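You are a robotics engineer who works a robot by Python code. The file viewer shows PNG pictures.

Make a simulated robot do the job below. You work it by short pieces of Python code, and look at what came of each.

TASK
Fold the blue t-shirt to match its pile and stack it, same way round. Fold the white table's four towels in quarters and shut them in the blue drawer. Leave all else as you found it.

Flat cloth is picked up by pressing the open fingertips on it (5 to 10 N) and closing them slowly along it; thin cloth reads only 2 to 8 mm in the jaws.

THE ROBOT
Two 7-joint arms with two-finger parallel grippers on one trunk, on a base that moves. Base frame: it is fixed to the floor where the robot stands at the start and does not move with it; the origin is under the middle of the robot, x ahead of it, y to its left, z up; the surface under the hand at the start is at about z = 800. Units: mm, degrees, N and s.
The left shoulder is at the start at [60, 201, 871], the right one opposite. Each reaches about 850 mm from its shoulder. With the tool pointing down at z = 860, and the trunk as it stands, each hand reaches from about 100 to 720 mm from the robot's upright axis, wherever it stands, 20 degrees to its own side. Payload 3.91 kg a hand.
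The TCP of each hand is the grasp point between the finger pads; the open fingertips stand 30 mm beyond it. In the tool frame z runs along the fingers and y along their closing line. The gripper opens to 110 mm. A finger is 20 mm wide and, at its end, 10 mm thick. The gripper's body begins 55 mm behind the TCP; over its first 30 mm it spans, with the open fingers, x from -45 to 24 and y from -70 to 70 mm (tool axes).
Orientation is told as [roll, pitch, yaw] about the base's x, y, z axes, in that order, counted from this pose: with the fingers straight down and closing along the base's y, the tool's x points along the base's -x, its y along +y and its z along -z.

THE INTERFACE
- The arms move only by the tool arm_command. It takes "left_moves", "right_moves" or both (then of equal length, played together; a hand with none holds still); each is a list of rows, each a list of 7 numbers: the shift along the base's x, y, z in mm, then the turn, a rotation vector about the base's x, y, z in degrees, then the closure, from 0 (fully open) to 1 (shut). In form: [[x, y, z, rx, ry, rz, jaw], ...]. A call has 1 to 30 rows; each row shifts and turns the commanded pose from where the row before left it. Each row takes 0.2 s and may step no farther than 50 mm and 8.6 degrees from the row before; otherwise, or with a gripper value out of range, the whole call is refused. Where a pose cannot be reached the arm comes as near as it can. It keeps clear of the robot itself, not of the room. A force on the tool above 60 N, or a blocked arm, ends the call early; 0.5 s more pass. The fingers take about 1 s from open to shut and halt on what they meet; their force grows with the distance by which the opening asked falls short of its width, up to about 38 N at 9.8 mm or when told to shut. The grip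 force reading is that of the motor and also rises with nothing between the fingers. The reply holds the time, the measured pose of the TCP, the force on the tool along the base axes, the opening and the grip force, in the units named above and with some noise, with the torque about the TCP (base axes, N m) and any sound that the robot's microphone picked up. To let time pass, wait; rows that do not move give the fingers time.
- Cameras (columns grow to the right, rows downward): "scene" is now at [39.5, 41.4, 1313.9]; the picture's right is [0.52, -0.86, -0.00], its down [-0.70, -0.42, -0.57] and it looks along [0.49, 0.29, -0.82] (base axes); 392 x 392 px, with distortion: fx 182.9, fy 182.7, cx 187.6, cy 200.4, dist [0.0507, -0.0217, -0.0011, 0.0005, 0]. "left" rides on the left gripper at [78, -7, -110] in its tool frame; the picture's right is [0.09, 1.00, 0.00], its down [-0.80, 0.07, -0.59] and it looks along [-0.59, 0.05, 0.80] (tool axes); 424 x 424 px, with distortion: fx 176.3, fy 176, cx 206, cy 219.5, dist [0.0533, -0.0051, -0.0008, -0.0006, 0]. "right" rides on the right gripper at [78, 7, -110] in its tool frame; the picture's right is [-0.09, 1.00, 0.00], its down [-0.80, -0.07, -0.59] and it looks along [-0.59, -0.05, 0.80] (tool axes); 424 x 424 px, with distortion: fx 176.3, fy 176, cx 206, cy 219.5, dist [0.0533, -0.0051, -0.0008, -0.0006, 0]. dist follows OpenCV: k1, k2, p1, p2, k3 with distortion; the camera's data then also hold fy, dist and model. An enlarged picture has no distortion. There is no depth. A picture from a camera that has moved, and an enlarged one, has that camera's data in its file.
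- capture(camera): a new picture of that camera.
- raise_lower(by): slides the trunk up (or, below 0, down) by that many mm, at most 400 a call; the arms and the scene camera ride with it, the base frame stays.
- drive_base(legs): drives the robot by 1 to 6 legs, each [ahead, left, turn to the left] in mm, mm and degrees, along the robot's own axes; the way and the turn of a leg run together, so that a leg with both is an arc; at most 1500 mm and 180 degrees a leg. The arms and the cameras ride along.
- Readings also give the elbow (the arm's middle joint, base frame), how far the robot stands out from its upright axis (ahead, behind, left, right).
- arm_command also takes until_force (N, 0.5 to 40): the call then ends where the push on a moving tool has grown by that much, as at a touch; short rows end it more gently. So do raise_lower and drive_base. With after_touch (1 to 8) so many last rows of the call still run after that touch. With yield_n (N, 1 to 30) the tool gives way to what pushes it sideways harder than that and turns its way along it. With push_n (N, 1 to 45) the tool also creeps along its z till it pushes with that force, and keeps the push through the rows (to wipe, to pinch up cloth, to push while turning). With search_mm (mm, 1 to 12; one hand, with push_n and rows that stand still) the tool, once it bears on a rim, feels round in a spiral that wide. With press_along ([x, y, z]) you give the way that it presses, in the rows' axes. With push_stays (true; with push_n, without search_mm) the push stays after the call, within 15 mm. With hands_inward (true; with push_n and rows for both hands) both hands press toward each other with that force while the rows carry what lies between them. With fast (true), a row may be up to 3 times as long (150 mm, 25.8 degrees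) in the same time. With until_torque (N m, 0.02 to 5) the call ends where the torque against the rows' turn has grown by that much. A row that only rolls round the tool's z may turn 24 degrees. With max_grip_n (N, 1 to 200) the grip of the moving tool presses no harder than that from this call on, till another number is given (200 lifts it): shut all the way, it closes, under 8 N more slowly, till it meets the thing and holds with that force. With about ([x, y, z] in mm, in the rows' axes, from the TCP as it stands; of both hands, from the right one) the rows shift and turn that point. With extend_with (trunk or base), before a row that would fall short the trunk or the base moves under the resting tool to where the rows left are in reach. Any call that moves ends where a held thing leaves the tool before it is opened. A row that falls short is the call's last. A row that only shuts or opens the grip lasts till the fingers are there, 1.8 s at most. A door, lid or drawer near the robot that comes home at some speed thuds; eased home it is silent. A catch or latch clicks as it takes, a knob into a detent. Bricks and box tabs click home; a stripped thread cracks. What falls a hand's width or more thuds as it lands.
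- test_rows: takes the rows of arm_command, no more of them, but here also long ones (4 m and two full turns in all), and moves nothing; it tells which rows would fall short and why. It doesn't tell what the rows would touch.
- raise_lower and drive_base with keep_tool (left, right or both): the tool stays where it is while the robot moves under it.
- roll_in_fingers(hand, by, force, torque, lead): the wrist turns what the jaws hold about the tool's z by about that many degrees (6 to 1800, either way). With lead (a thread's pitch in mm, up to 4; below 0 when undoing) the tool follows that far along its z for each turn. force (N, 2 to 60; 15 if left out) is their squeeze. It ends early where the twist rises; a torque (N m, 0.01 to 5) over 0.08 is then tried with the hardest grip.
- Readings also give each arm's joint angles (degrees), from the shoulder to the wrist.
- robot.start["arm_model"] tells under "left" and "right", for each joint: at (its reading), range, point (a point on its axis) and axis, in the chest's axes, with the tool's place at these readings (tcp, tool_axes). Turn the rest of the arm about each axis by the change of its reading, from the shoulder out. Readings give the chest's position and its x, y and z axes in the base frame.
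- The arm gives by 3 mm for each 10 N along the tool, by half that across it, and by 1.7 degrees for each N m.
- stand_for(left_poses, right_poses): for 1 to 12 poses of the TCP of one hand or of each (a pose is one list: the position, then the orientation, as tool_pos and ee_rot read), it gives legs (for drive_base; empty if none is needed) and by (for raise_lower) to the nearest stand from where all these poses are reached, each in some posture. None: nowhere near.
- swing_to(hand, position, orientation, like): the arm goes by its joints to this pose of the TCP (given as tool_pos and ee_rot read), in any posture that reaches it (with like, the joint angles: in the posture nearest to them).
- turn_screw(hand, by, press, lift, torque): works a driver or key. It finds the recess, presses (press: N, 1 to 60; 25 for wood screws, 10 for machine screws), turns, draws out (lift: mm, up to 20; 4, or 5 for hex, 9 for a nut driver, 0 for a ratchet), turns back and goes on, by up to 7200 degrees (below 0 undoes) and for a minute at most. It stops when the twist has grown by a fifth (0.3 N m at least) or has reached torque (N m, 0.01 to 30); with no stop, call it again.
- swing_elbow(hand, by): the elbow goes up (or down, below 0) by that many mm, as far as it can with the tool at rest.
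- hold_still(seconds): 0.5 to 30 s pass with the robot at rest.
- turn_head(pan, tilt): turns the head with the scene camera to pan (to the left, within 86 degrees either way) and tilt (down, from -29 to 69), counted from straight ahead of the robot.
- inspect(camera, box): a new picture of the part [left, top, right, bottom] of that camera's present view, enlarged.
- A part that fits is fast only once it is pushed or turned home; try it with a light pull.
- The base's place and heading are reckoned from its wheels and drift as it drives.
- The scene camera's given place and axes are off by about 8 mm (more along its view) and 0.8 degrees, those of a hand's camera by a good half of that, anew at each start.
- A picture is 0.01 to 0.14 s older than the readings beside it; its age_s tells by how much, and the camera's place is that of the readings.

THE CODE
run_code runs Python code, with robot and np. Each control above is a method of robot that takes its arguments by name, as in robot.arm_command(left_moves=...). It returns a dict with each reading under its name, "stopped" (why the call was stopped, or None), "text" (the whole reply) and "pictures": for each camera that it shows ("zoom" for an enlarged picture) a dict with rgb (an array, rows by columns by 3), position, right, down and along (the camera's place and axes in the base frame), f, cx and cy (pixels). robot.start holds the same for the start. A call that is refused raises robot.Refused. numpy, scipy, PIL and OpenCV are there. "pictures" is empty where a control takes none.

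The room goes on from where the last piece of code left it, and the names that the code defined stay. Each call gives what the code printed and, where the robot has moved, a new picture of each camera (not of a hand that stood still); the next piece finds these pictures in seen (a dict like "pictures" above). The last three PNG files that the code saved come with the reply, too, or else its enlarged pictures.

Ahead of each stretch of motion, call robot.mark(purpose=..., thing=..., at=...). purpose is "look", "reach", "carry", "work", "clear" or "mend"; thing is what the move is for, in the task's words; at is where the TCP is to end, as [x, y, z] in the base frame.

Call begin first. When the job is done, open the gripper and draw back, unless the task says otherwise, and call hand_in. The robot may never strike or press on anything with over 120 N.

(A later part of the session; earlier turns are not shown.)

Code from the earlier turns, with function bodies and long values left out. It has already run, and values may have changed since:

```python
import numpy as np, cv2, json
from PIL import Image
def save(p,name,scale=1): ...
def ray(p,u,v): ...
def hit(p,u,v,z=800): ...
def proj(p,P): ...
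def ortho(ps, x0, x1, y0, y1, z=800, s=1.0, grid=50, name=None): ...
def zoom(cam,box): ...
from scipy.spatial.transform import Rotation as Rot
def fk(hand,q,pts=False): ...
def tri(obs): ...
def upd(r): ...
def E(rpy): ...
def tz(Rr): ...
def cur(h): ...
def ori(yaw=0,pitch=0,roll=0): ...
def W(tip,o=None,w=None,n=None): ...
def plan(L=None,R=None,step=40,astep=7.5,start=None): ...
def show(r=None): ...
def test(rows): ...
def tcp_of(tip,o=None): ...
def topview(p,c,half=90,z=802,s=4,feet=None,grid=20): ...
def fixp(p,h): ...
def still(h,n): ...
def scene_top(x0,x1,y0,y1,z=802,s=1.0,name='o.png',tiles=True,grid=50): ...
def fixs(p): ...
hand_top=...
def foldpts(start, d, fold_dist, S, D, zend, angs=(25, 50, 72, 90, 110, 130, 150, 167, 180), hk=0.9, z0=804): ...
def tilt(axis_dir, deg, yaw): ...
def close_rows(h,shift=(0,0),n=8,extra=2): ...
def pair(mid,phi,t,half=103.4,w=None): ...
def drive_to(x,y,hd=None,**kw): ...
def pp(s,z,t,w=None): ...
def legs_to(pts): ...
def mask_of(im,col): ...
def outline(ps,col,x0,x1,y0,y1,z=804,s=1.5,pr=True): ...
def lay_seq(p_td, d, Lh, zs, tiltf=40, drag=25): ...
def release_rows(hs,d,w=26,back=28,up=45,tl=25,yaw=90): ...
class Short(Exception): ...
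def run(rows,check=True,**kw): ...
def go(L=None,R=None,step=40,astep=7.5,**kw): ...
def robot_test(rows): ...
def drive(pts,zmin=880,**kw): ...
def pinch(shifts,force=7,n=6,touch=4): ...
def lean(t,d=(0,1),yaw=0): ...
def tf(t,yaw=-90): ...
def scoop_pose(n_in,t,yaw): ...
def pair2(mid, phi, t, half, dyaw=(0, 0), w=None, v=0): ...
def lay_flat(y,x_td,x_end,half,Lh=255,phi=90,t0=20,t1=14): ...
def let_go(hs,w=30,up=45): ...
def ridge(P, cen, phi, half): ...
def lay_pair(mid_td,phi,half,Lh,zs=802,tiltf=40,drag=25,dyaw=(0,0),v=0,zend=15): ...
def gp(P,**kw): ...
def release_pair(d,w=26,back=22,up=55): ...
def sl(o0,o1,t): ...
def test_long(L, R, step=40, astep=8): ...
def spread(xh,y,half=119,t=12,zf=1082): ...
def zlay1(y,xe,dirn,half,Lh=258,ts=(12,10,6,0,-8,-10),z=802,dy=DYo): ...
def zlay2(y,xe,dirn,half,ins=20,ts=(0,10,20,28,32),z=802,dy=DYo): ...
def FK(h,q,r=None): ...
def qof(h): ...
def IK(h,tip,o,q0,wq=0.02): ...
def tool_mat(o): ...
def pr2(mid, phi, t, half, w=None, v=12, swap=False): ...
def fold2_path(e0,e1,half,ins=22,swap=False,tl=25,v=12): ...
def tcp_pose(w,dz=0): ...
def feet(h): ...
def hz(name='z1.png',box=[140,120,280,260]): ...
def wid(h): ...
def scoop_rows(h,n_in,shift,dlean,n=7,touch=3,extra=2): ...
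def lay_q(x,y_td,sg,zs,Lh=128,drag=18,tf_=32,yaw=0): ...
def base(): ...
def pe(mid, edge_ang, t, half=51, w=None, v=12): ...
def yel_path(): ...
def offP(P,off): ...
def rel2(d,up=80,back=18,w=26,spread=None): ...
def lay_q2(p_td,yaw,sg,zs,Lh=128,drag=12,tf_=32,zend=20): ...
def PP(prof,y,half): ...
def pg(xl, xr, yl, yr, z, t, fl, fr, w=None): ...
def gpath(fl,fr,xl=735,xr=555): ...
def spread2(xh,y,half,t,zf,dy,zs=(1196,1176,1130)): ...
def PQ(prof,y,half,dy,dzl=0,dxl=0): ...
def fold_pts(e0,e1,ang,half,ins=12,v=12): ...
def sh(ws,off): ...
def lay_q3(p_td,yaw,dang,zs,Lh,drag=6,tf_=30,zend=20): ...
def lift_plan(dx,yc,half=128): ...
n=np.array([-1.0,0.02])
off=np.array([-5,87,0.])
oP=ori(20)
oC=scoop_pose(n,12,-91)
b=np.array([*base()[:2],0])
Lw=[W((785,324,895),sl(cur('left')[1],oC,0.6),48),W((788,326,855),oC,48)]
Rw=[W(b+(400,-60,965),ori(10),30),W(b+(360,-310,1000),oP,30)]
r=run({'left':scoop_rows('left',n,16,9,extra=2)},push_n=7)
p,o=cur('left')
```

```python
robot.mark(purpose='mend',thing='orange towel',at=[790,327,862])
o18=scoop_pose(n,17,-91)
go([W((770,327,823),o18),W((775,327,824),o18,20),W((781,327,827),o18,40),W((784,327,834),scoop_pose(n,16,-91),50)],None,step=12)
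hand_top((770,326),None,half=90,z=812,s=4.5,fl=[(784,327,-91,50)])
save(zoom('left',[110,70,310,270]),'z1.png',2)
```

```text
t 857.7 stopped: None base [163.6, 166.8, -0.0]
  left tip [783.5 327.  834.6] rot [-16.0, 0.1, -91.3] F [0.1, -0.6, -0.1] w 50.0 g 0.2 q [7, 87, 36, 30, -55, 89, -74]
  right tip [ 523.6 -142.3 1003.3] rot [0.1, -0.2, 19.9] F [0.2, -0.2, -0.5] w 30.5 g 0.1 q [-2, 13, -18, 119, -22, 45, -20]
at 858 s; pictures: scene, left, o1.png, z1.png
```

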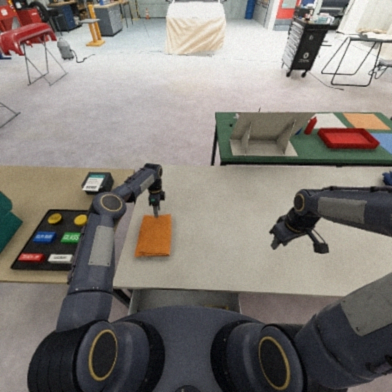

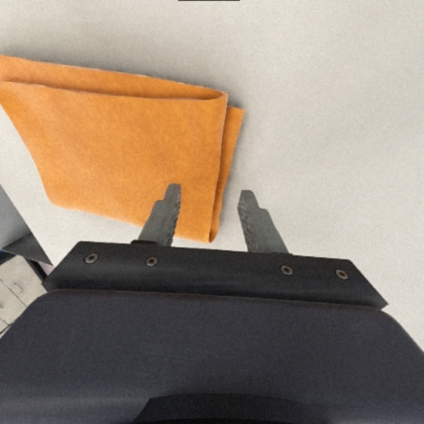

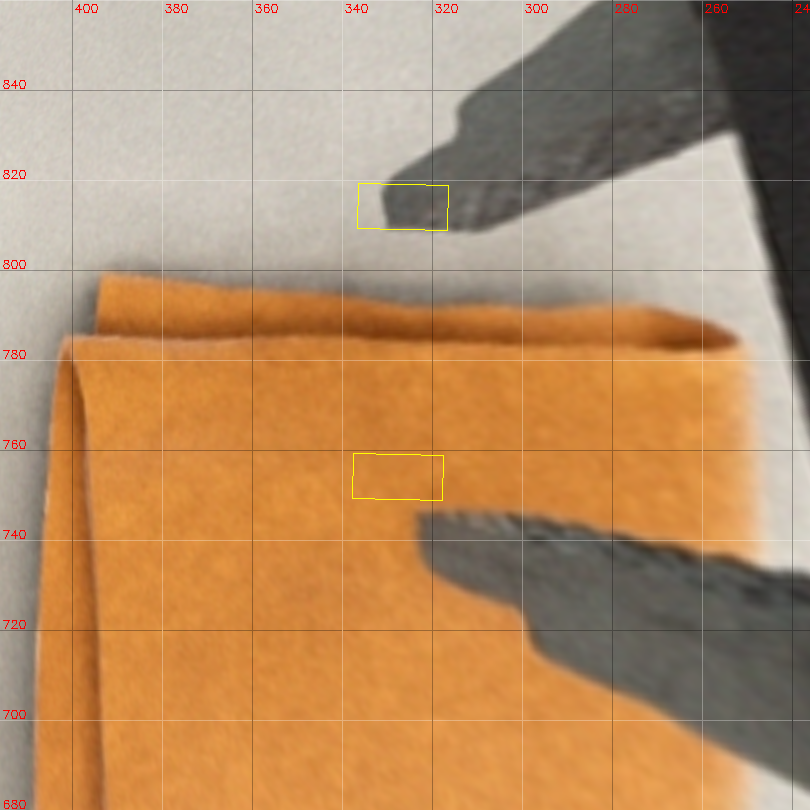

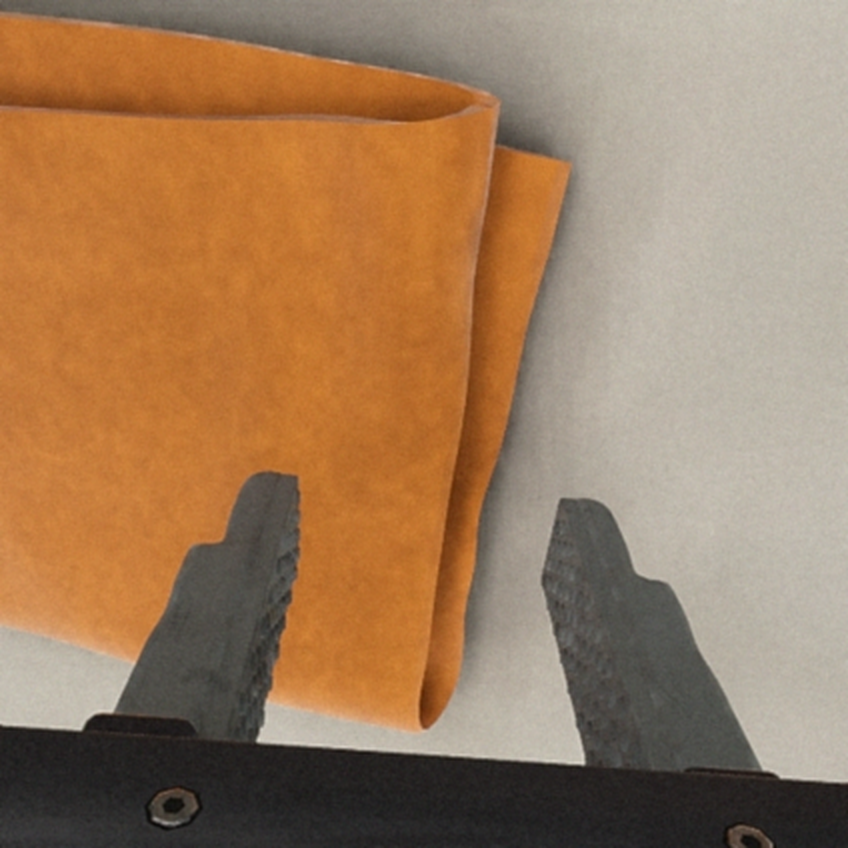

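```python
robot.mark(purpose='reach',thing='orange towel',at=[783,325,836])
w0=44;t0=14
go([W((790,325,824),scoop_pose(n,t0,-91),w0),W((790.5,325,810.5),scoop_pose(n,t0,-91),w0)],None,step=14)
r=run({'left':still('left',3)},push_n=6);show(r)
p,o=cur('left');ws=[];N_=8
for i in range(1,N_+1):
    f=i/N_;w=w0*(1-f);t=t0+6*f
    dz=-((w0/2+8)*np.sin(np.radians(t0))-(max(w,8)/2+8)*np.sin(np.radians(t)))-1.2*min(1,2*f)
    ws.append(W(p+np.array([*n,0])*18*f+[0,0,dz],Rot.from_rotvec(np.cross([0,0,1.],-np.array([*n,0]))*np.radians(6*f))*o,w,n=1))
rows=plan(ws,None);rows['left']+=[[0,0,0,0,0,0,1.0]]*2
r=run(rows);show(r)
save(zoom('left',[110,70,310,270]),'z1.png',2)
```

```text
t 858.9 stopped: None base [163.6, 166.8, -0.0]
  left tip [790.9 324.6 810.1] rot [-14.1, 0.1, -90.8] F [0.0, 0.0, 0.9] w 44.0 g 0.0 q [7, 90, 35, 27, -55, 86, -75]
  right tip [ 523.7 -142.5 1003.2] rot [0.1, -0.2, 19.9] F [0.3, -0.2, -0.6] w 30.5 g 0.0 q [-2, 13, -18, 119, -22, 45, -20]
t 860.1 stopped: None base [163.7, 166.8, -0.0]
  left tip [789.9 325.  807.7] rot [-14.2, 0.1, -90.7] F [-1.1, 0.3, 5.2] w 44.0 g 0.1 q [7, 90, 35, 27, -55, 86, -75]
  right tip [ 523.6 -142.5 1003.2] rot [0.1, -0.2, 19.9] F [0.1, 0.0, -0.4] w 30.5 g 0.1 q [-2, 13, -18, 119, -22, 45, -20]
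t 862.2 stopped: None base [163.7, 166.8, -0.0]
  left tip [774.4 325.7 809.4] rot [-19.7, 0.2, -90.7] F [3.9, -0.5, 16.2] w 6.8 g 27.9 q [6, 93, 35, 21, -54, 93, -78]
  right tip [ 523.6 -142.8 1003. ] rot [0.2, -0.2, 19.9] F [0.2, -0.4, -0.5] w 30.5 g 0.1 q [-2, 13, -18, 119, -22, 45, -20]
at 862 s; pictures: scene, left, z1.png
```

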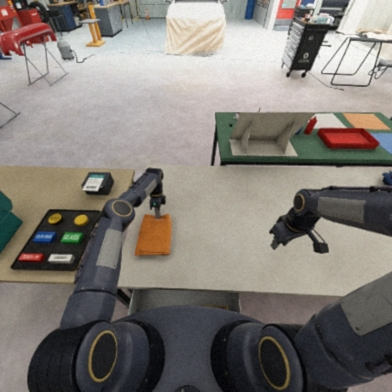

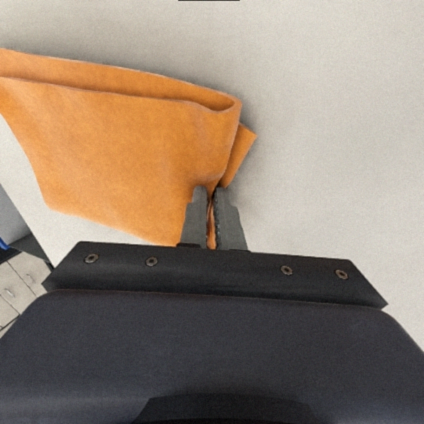

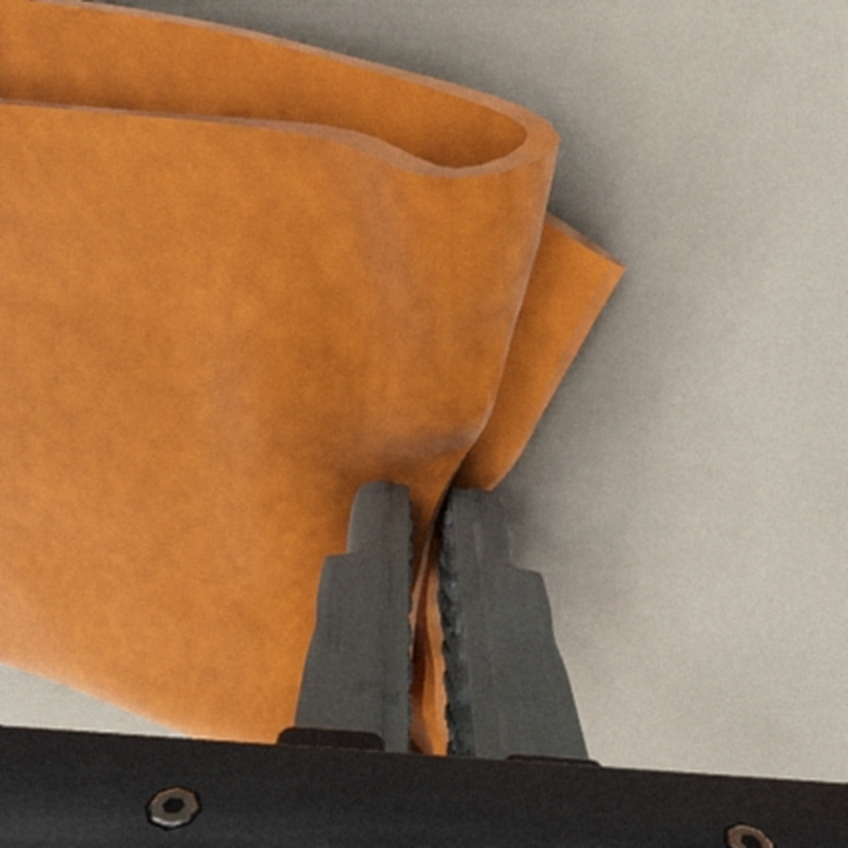

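```python
robot.mark(purpose='carry',thing='orange towel',at=[500,357,1082])
go([W((773,325.5,826),scoop_pose(n,17,-91))],None,step=10)
save(zoom('left',[110,70,310,270]),'z1.png',2)
```

```text
t 863.0 stopped: None base [163.6, 166.8, -0.0]
  left tip [770.1 325.4 818.7] rot [-17.4, -0.2, -91.1] F [0.2, -0.8, 0.1] w 6.5 g 27.3 q [8, 88, 35, 33, -54, 88, -73]
  right tip [ 523.8 -142.9 1003.4] rot [0.2, -0.2, 19.9] F [0.3, -0.3, -0.3] w 30.5 g 0.1 q [-2, 13, -18, 119, -22, 45, -20]
at 863 s; pictures: scene, left, z1.png
```

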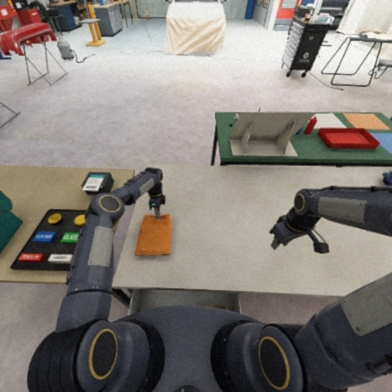

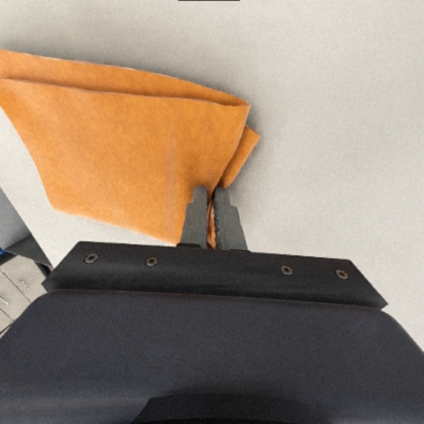

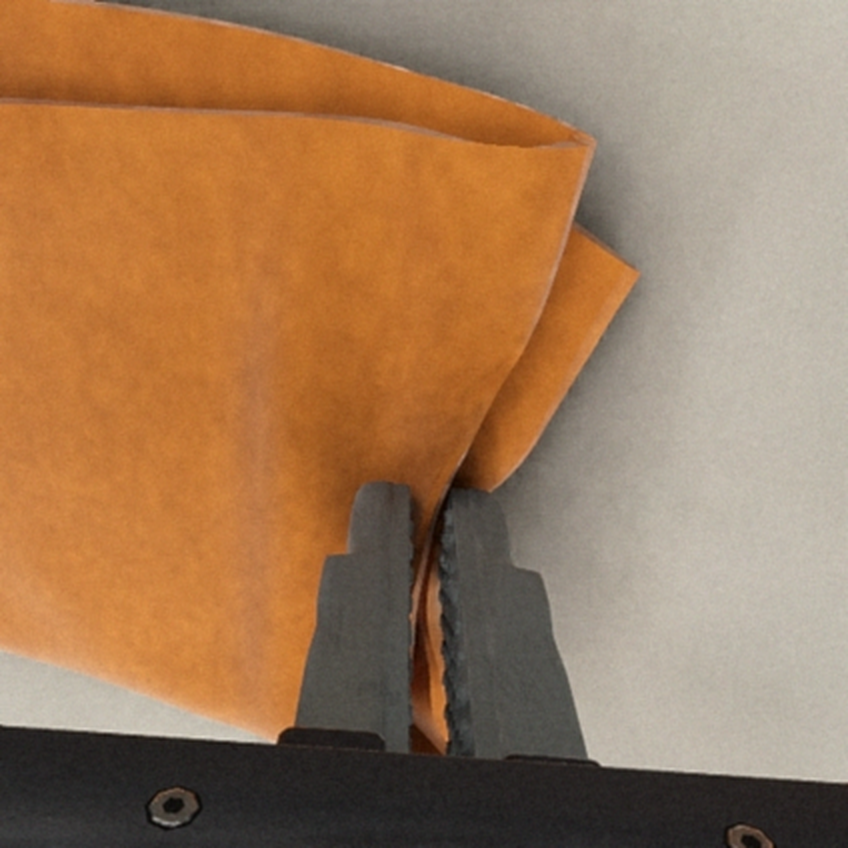

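```python
go([W((760,325.5,860),scoop_pose(n,12,-91))],None,step=14)
save(zoom('left',[110,70,310,270]),'z1.png',2)
save(zoom('right',[314,180,424,290]),'z2.png',2)
save(zoom('scene',[120,190,195,265]),'z3.png',2)
```

```text
t 864.2 stopped: None base [163.6, 166.8, -0.0]
  left tip [760.4 325.3 859.8] rot [-12.1, 0.1, -90.8] F [0.1, -0.1, -0.6] w 6.5 g 26.7 q [11, 77, 35, 51, -54, 80, -65]
  right tip [ 523.9 -142.8 1003.3] rot [0.1, -0.2, 19.9] F [0.3, 0.0, -0.2] w 30.5 g 0.1 q [-2, 13, -18, 119, -22, 45, -20]
at 865 s; pictures: scene, left, z1.png, z2.png, z3.png
```

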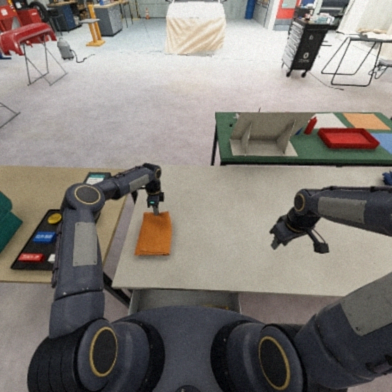

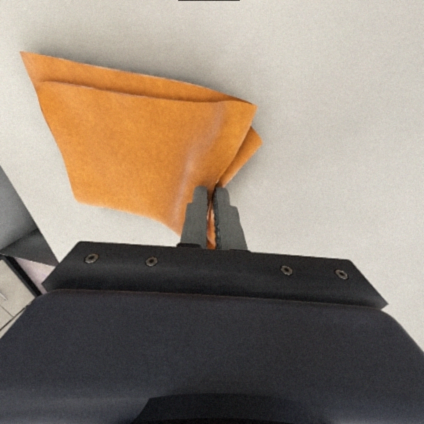

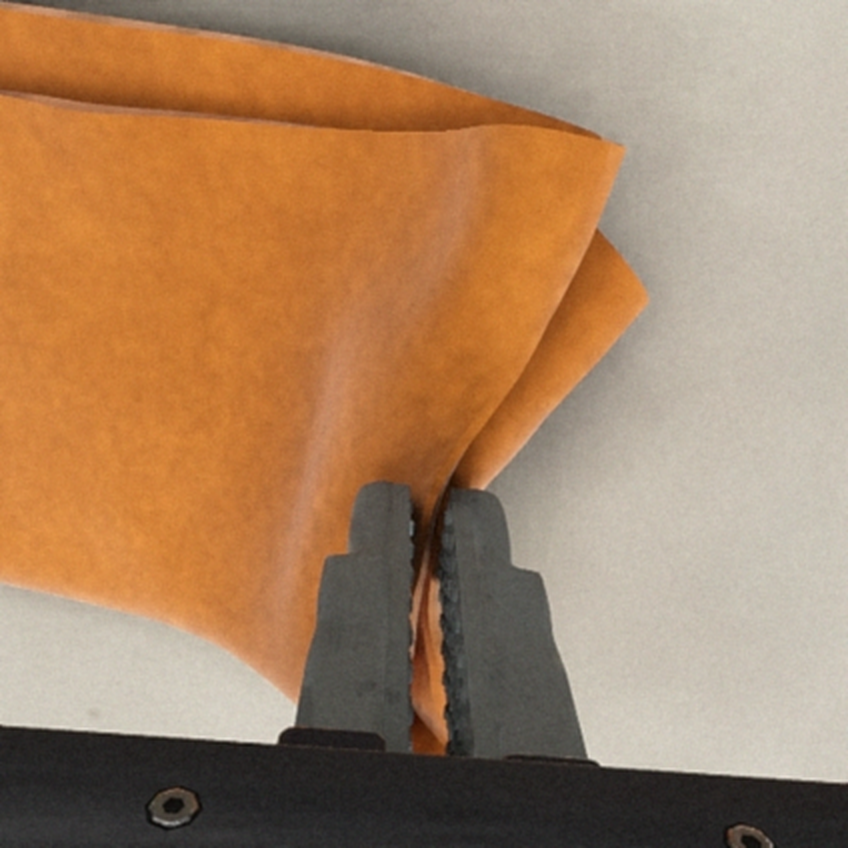

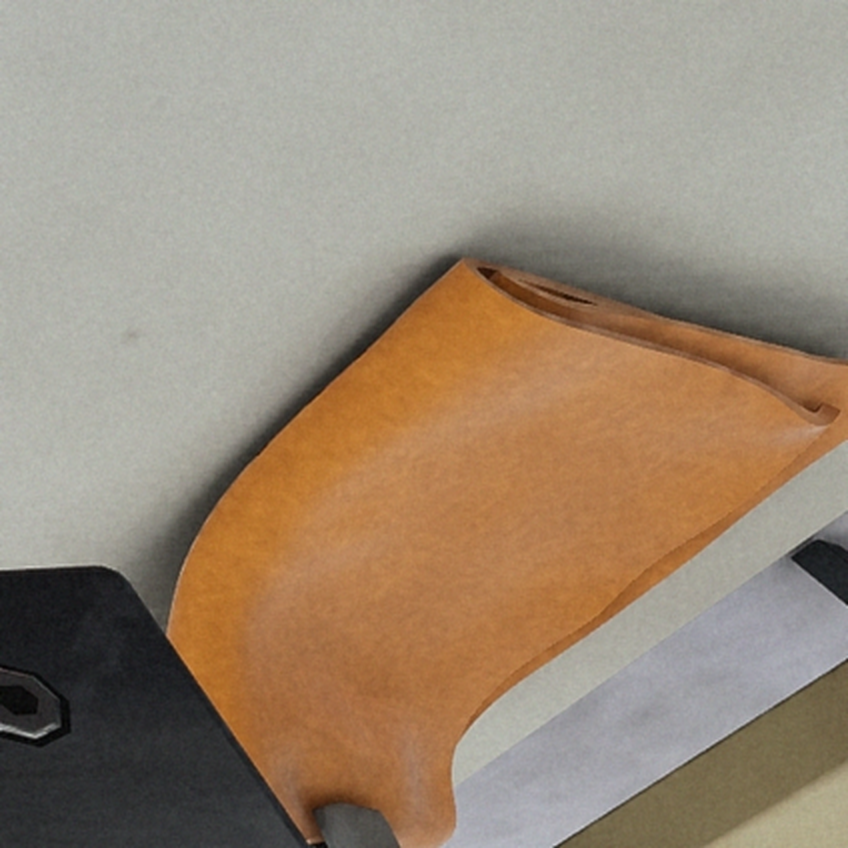

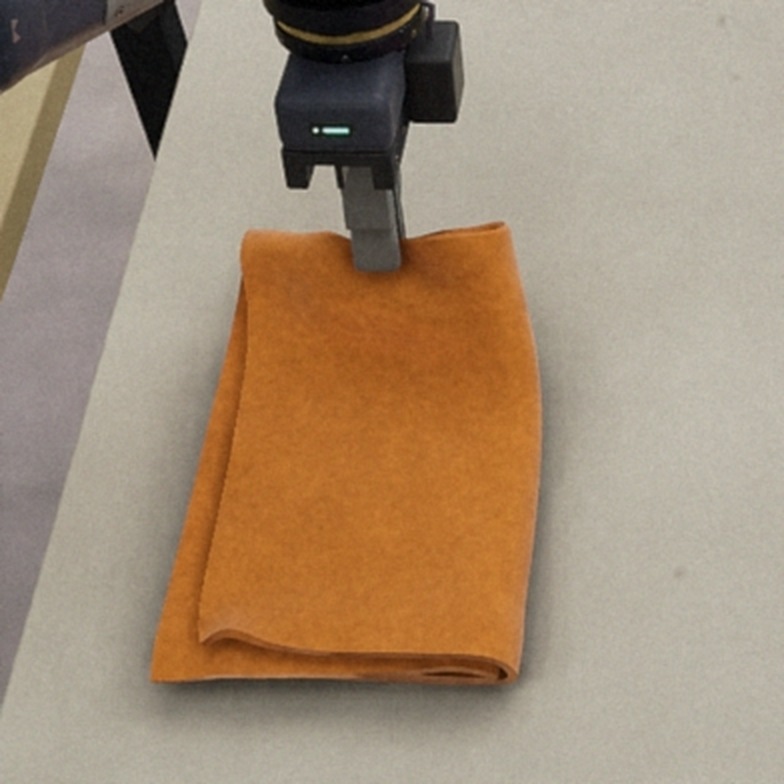

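```python
b=np.array([*base()[:2],0])
Lw=[W((735,326,925),scoop_pose(n,6,-91)),W((680,327,990),ori(-91)),W((615,328,1040),ori(-95)),W((560,338,1066),ori(-130)),W(b+(335,190,1066),ori(-180))]
go(Lw,None,step=26,astep=7)
robot.hold_still(seconds=0.5)
save(zoom('left',[90,70,330,310]),'z1.png',2)
save(zoom('scene',[60,170,200,310]),'z3.png',2)
save(zoom('right',[244,60,424,240]),'z2.png',2)
```

```text
t 869.7 stopped: None base [163.6, 166.8, -0.0]
  left tip [ 498.   356.7 1066.3] rot [0.2, 0.1, 179.9] F [-0.2, 0.6, -0.7] w 6.2 g 25.9 q [55, 24, 82, 123, -44, 71, -131]
  right tip [ 523.8 -142.6 1003.3] rot [0.1, -0.2, 19.9] F [0.4, -0.3, -0.2] w 30.5 g 0.0 q [-2, 13, -18, 119, -22, 45, -20]
at 872 s; pictures: scene, left, z1.png, z3.png, z2.png
```

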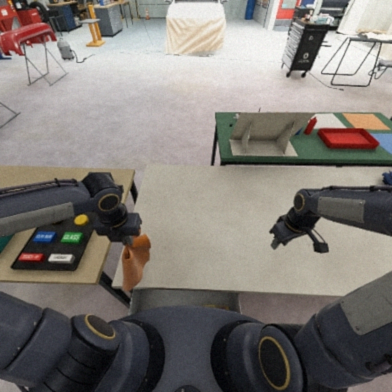

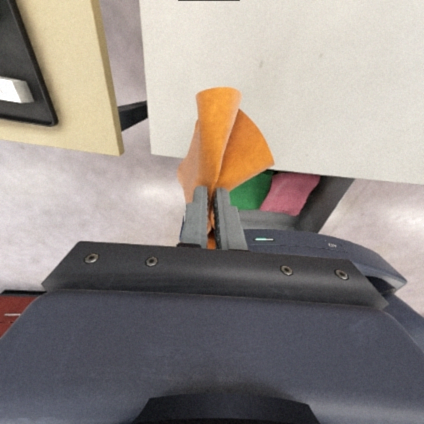

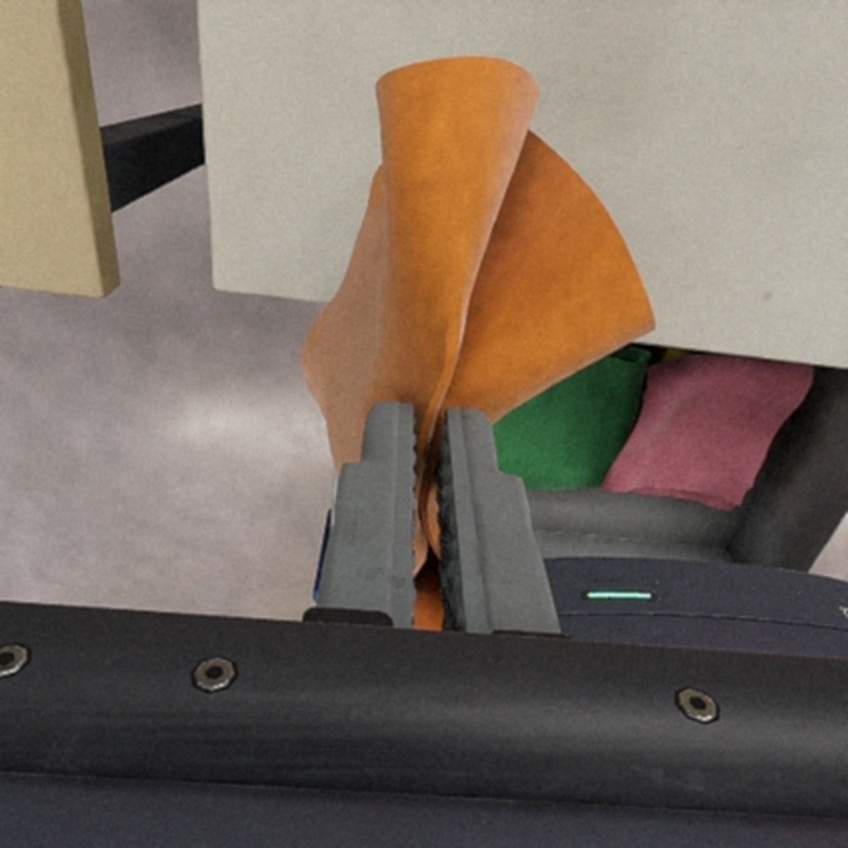

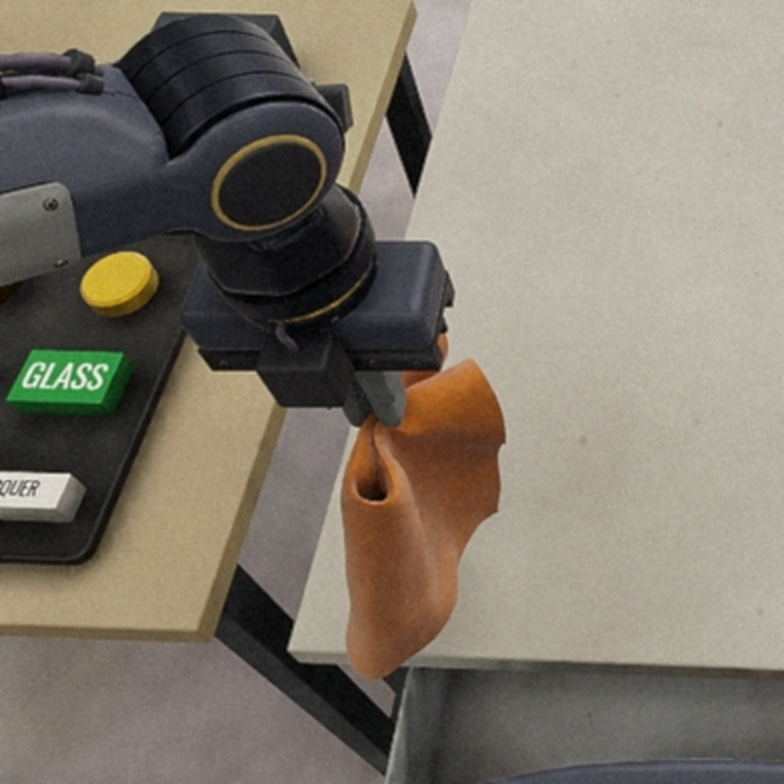

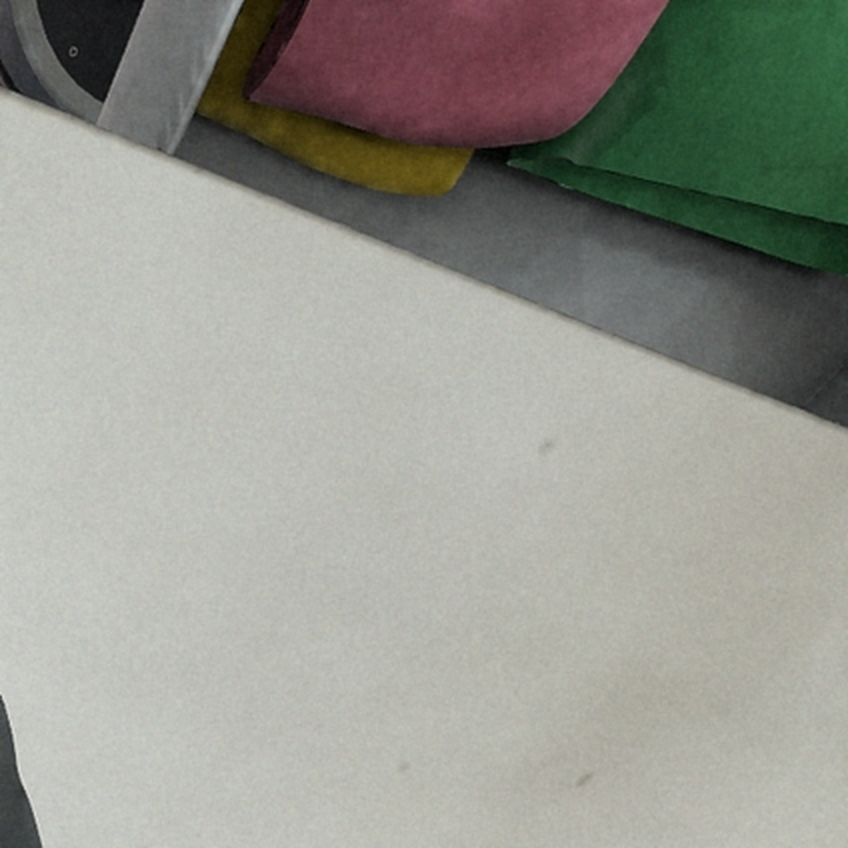

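```python
zs_=fixs(zoom('scene',[100,215,180,295]));zl=fixp(zoom('left',[150,70,300,220]),'left')
save(zs_,'z3.png',2);save(zl,'z1.png',2)
zb=fixs(zoom('scene',[60,170,200,310]))
for nm,(u,v),zz in (('fold-side bottom',(375,678),845),('lower half bottom corner',(497,512),855),('notch',(505,440),900),('lower half top corner',(475,360),1040),('fold-side top',(370,497),1045)):
    print(nm,[hit(zb,u/2,v/2,z).round() for z in (zz-20,zz,zz+20)])
zl0=fixp(zoom('left',[90,70,330,310]),'left')
print(tri([(zb,475/2,360/2),(zl0,655/2,328/2)]))
print(tri([(zb,475/2,360/2),(zl0,535/2,130/2)]))
```

```text
fold-side bottom [array([420., 402., 825.]), array([415., 396., 845.]), array([410., 390., 865.])]
lower half bottom corner [array([534., 330., 835.]), array([526., 326., 855.]), array([518., 322., 875.])]
notch [array([570., 322., 880.]), array([561., 318., 900.]), array([551., 314., 920.])]
lower half top corner [array([ 558.,  318., 1020.]), array([ 547.,  313., 1040.]), array([ 535.,  308., 1060.])]
fold-side top [array([ 467.,  364., 1025.]), array([ 458.,  358., 1045.]), array([ 450.,  351., 1065.])]
(array([ 532.7,  307.4, 1063.9]), [array([-0.4,  0.3]), array([ 1.3, -0.6])])
(array([ 565.9,  327.1, 1000.8]), [array([-3.4,  2.1]), array([ 8.8, -5.2])])
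at 872 s; pictures: z3.png, z1.png
```

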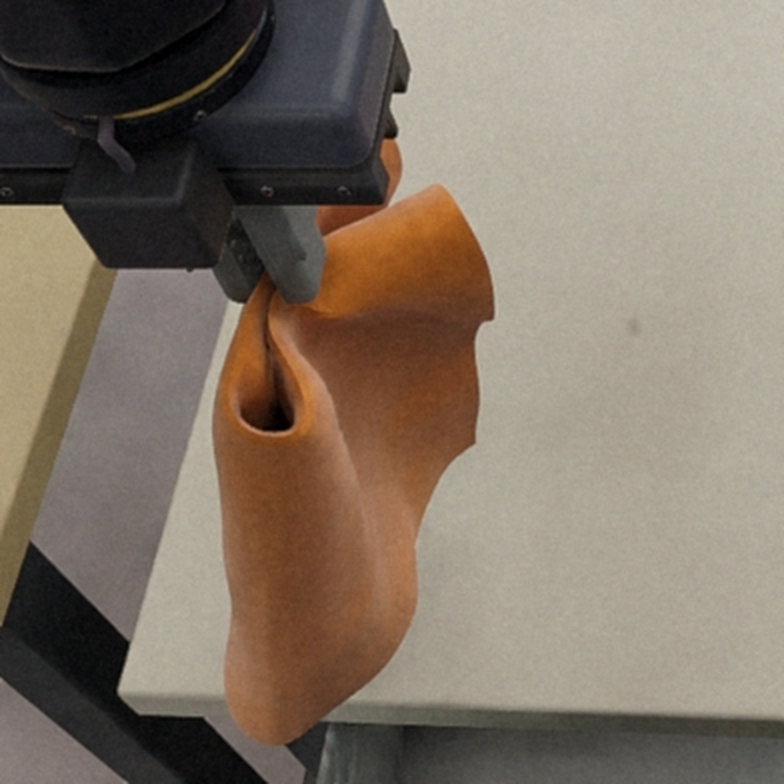

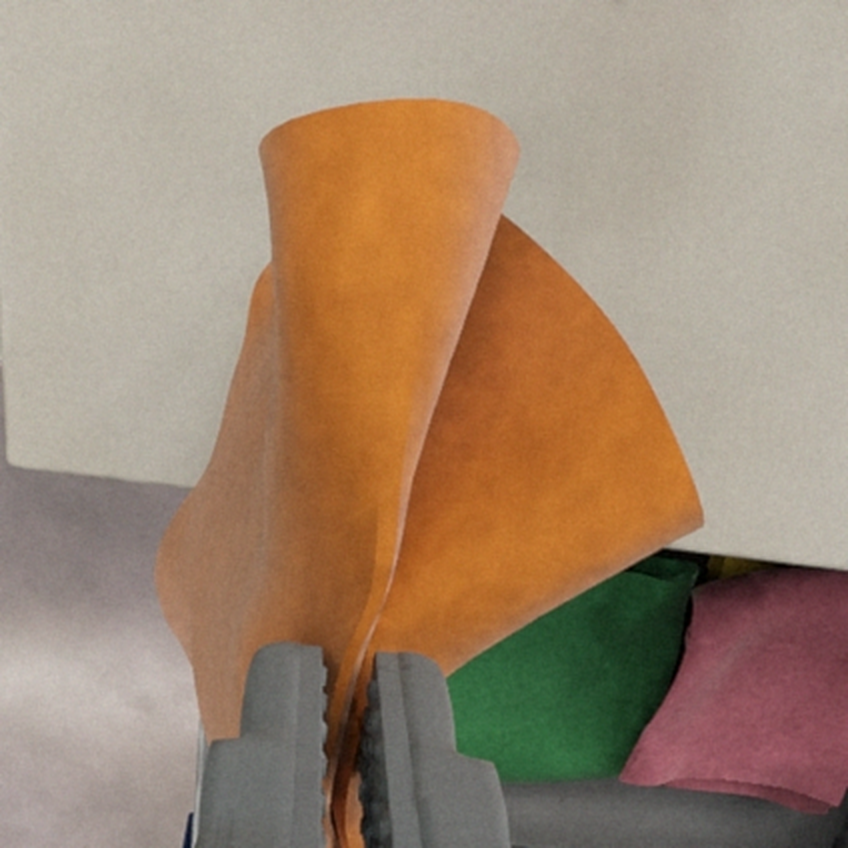

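```python
for nm,(u,v) in (('top layer corner',(270,265)),('mid',(212,460)),('bulge',(158,565)),('hidden end',(205,735))):
    print(nm,[hit(zl,u/2,v/2,z).round() for z in (845,865,885)])
print(zl['position'])
print(tri([(zs_,400/2,160/2),(zl,515/2,150/2)]))
print(tri([(zs_,493/2,320/2),(zl,500/2,215/2)]))
for z in (850,900,950,1000): print(z,proj(zl,hit(zs_,493/2,320/2,z))[0].round()*2,hit(zs_,493/2,320/2,z).round(),proj(zl,hit(zs_,475/2,443/2,z))[0].round()*2,hit(zs_,475/2,443/2,z).round())
```

```text
top layer corner [array([532., 378., 845.]), array([535., 377., 865.]), array([537., 376., 885.])]
mid [array([471., 394., 845.]), array([477., 393., 865.]), array([483., 391., 885.])]
bulge [array([431., 413., 845.]), array([439., 410., 865.]), array([447., 408., 885.])]
hidden end [array([359., 394., 845.]), array([371., 392., 865.]), array([383., 391., 885.])]
[ 577.1604   367.81975 1205.38945]
(array([ 571.9,  336.7, 1015.8]), [array([ 1.3, -0.9]), array([-3.3,  2.2])])
(array([557. , 318.5, 911.8]), [array([-1. ,  0.7]), array([ 1.8, -1.1])])
850 [448.  60.] [587. 331. 850.] [416. 286.] [531. 332. 850.]
900 [494. 180.] [563. 320. 900.] [458. 396.] [511. 321. 900.]
950 [552. 324.] [539. 309. 950.] [508. 530.] [491. 310. 950.]
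1000 [624. 504.] [ 515.  299. 1000.] [570. 698.] [ 470.  299. 1000.]
at 872 s; pictures: none, as the robot has not moved
```

```python
robot.mark(purpose='carry',thing='orange towel',at=[305,138,733])
drive([(28,170,0)])
def WQ(x,y,z,t,yaw): return W((x,y,z),tilt((0,-1),t,yaw))
Q=[WQ(314,352,1000,0,-165),WQ(314,356,930,0,-162),WQ(314,380,892,0,-162),WQ(313,355,879,5,-164),WQ(312,333,865,9,-167),WQ(310,284,834,12,-173),WQ(308,234,789,16,-178),WQ(306,184,739,21,-180),WQ(305,150,706,25,-180)]
oV=tilt((0,-1),8,75)
RV=[W((395,-110,985),sl(cur('right')[1],oV,0.55),30),W((400,-80,960),oV,30)]+[W((400,-80,960),oV,30)]*7
print(robot_test(plan(Q[:3],RV[:3],30,7))[:300]);print(test_long(Q,RV)[:500])
save(zoom('scene',[60,170,240,350]),'z3.png',2)
hand_top((290,250),None,half=170,z=665,s=2.4)
```

```text
t 874.1 stopped: None base [25.5, 178.8, -0.2]
  left tip [ 362.1  360.5 1066.4] rot [0.2, 0.1, 179.9] F [-0.2, 0.5, -0.5] w 6.2 g 26.4 q [55, 24, 82, 123, -44, 71, -130]
  right tip [ 387.1 -138.6 1002.8] rot [0.2, 0.0, 19.8] F [-0.1, -0.2, -0.2] w 30.5 g 0.0 q [-2, 13, -18, 119, -22, 45, -20]
every row is in reach
every row is in reach
at 875 s; pictures: scene, right, left, z3.png, o1.png
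```

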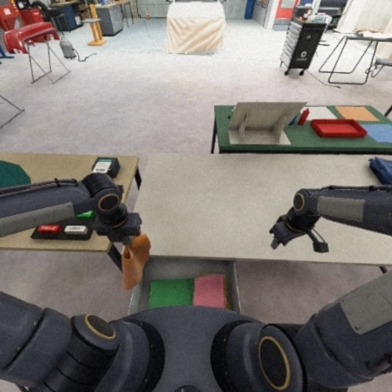

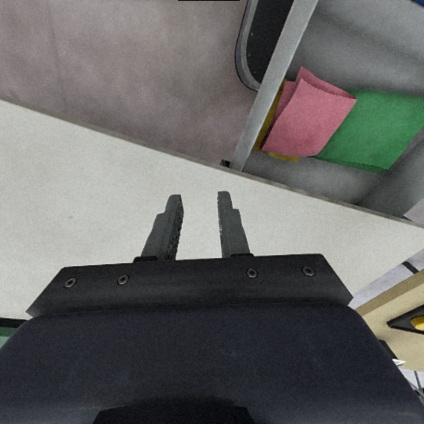

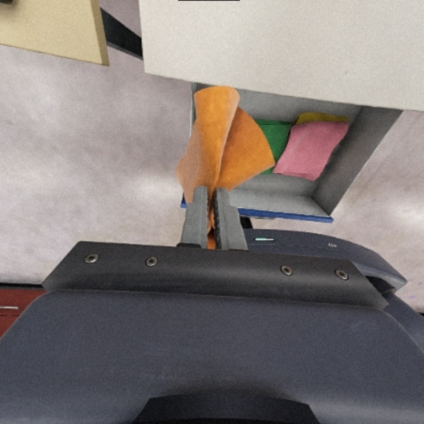

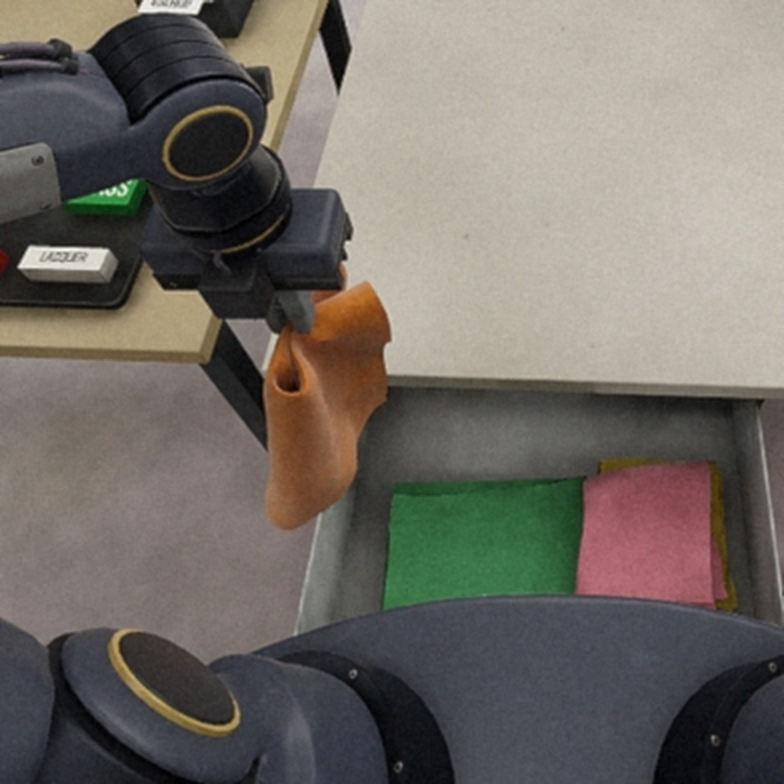

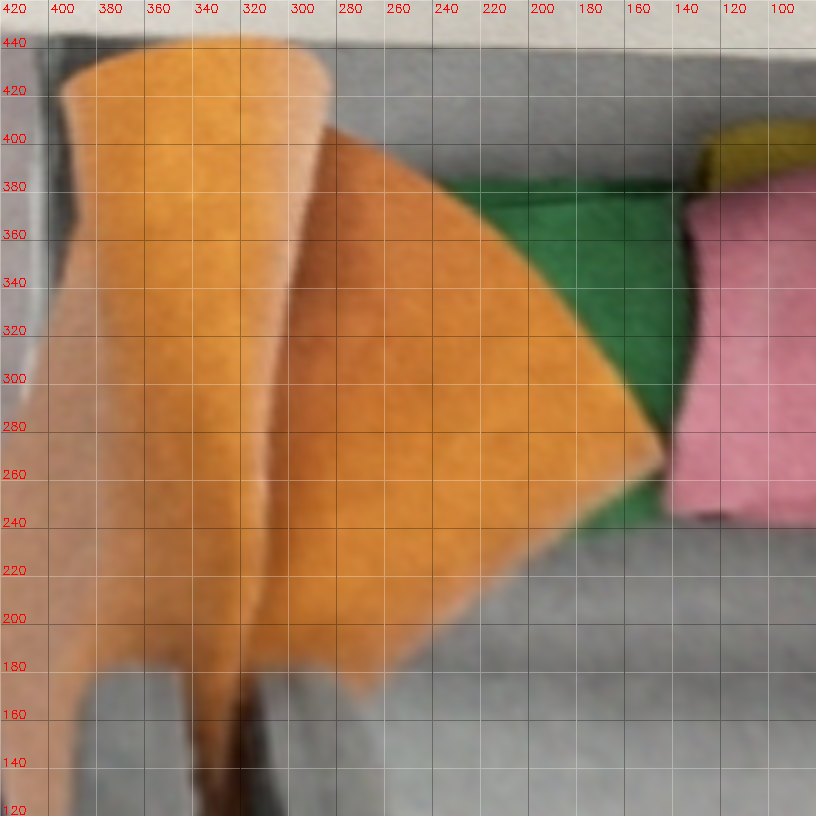

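```python
a=scene_top(200,480,-80,480,750,1.5,name='o.png')
b_=scene_top(200,480,-80,480,665,1.5,name='o2.png')
Image.fromarray(np.vstack([np.array(Image.open('o.png')),np.array(Image.open('o2.png'))])).save('o.png')
import os;os.remove('o2.png')
hand_top(None,(290,200),half=220,z=665,s=1.9)
```

```text
at 878 s; pictures: o.png, o1.png
```

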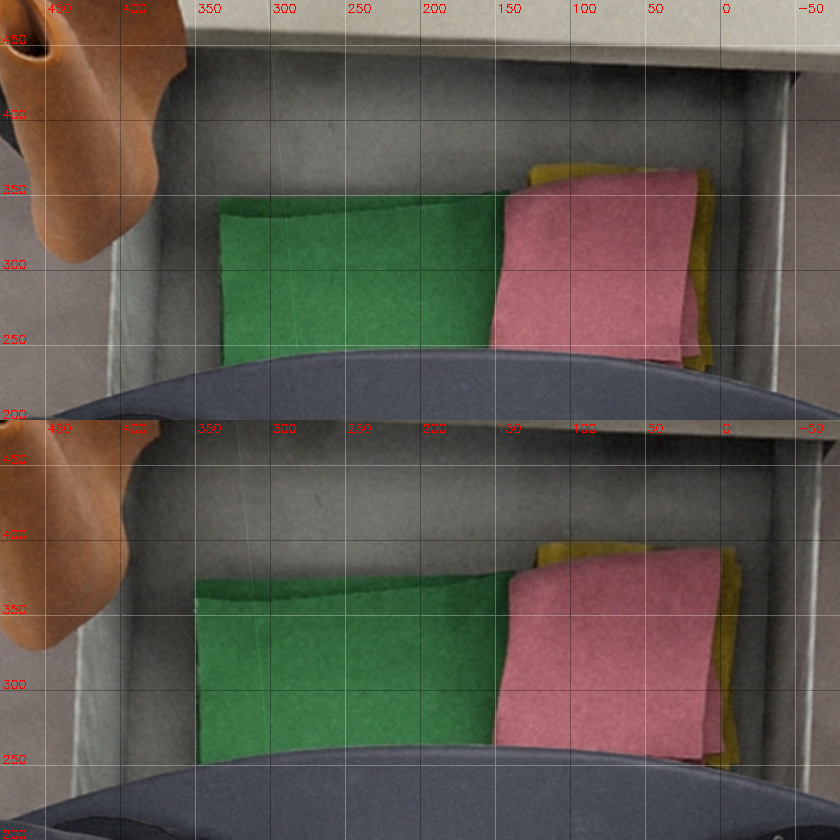

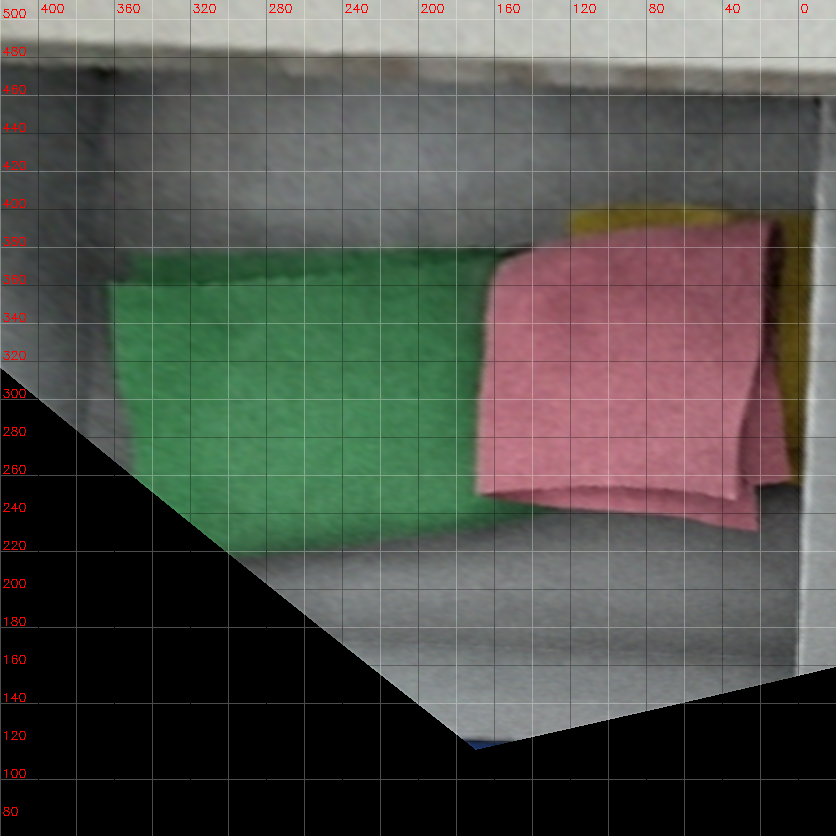

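```python
go(Q[:3],RV[:3],step=26,astep=7)
robot.hold_still(seconds=0.5)
pr=robot.capture(camera='right')['pictures']['right']
u,v=proj(pr,[310,370,760])[0];print(u,v)
save(zoom('right',[max(0,u-60),max(0,v-60),max(0,u-60)+120,max(0,v-60)+120]),'z2.png',2)
save(zoom('scene',[90,225,200,335]),'z3.png',2)
save(zoom('left',[120,70,320,270]),'z1.png',2)
```

```text
t 880.9 stopped: None base [25.5, 178.7, -0.2]
  left tip [314.8 379.4 894.4] rot [0.1, -0.2, -162.0] F [0.0, 0.3, -0.4] w 6.2 g 25.6 q [43, 41, 46, 140, -84, 48, -88]
  right tip [399.7 -80.5 960.9] rot [2.1, -7.9, 74.9] F [0.3, 0.0, 0.0] w 30.5 g 0.0 q [9, 21, -4, 120, -17, 38, -74]
274.7421585328124 254.22729407086305
at 882 s; pictures: scene, right, left, z2.png, z3.png, z1.png
```

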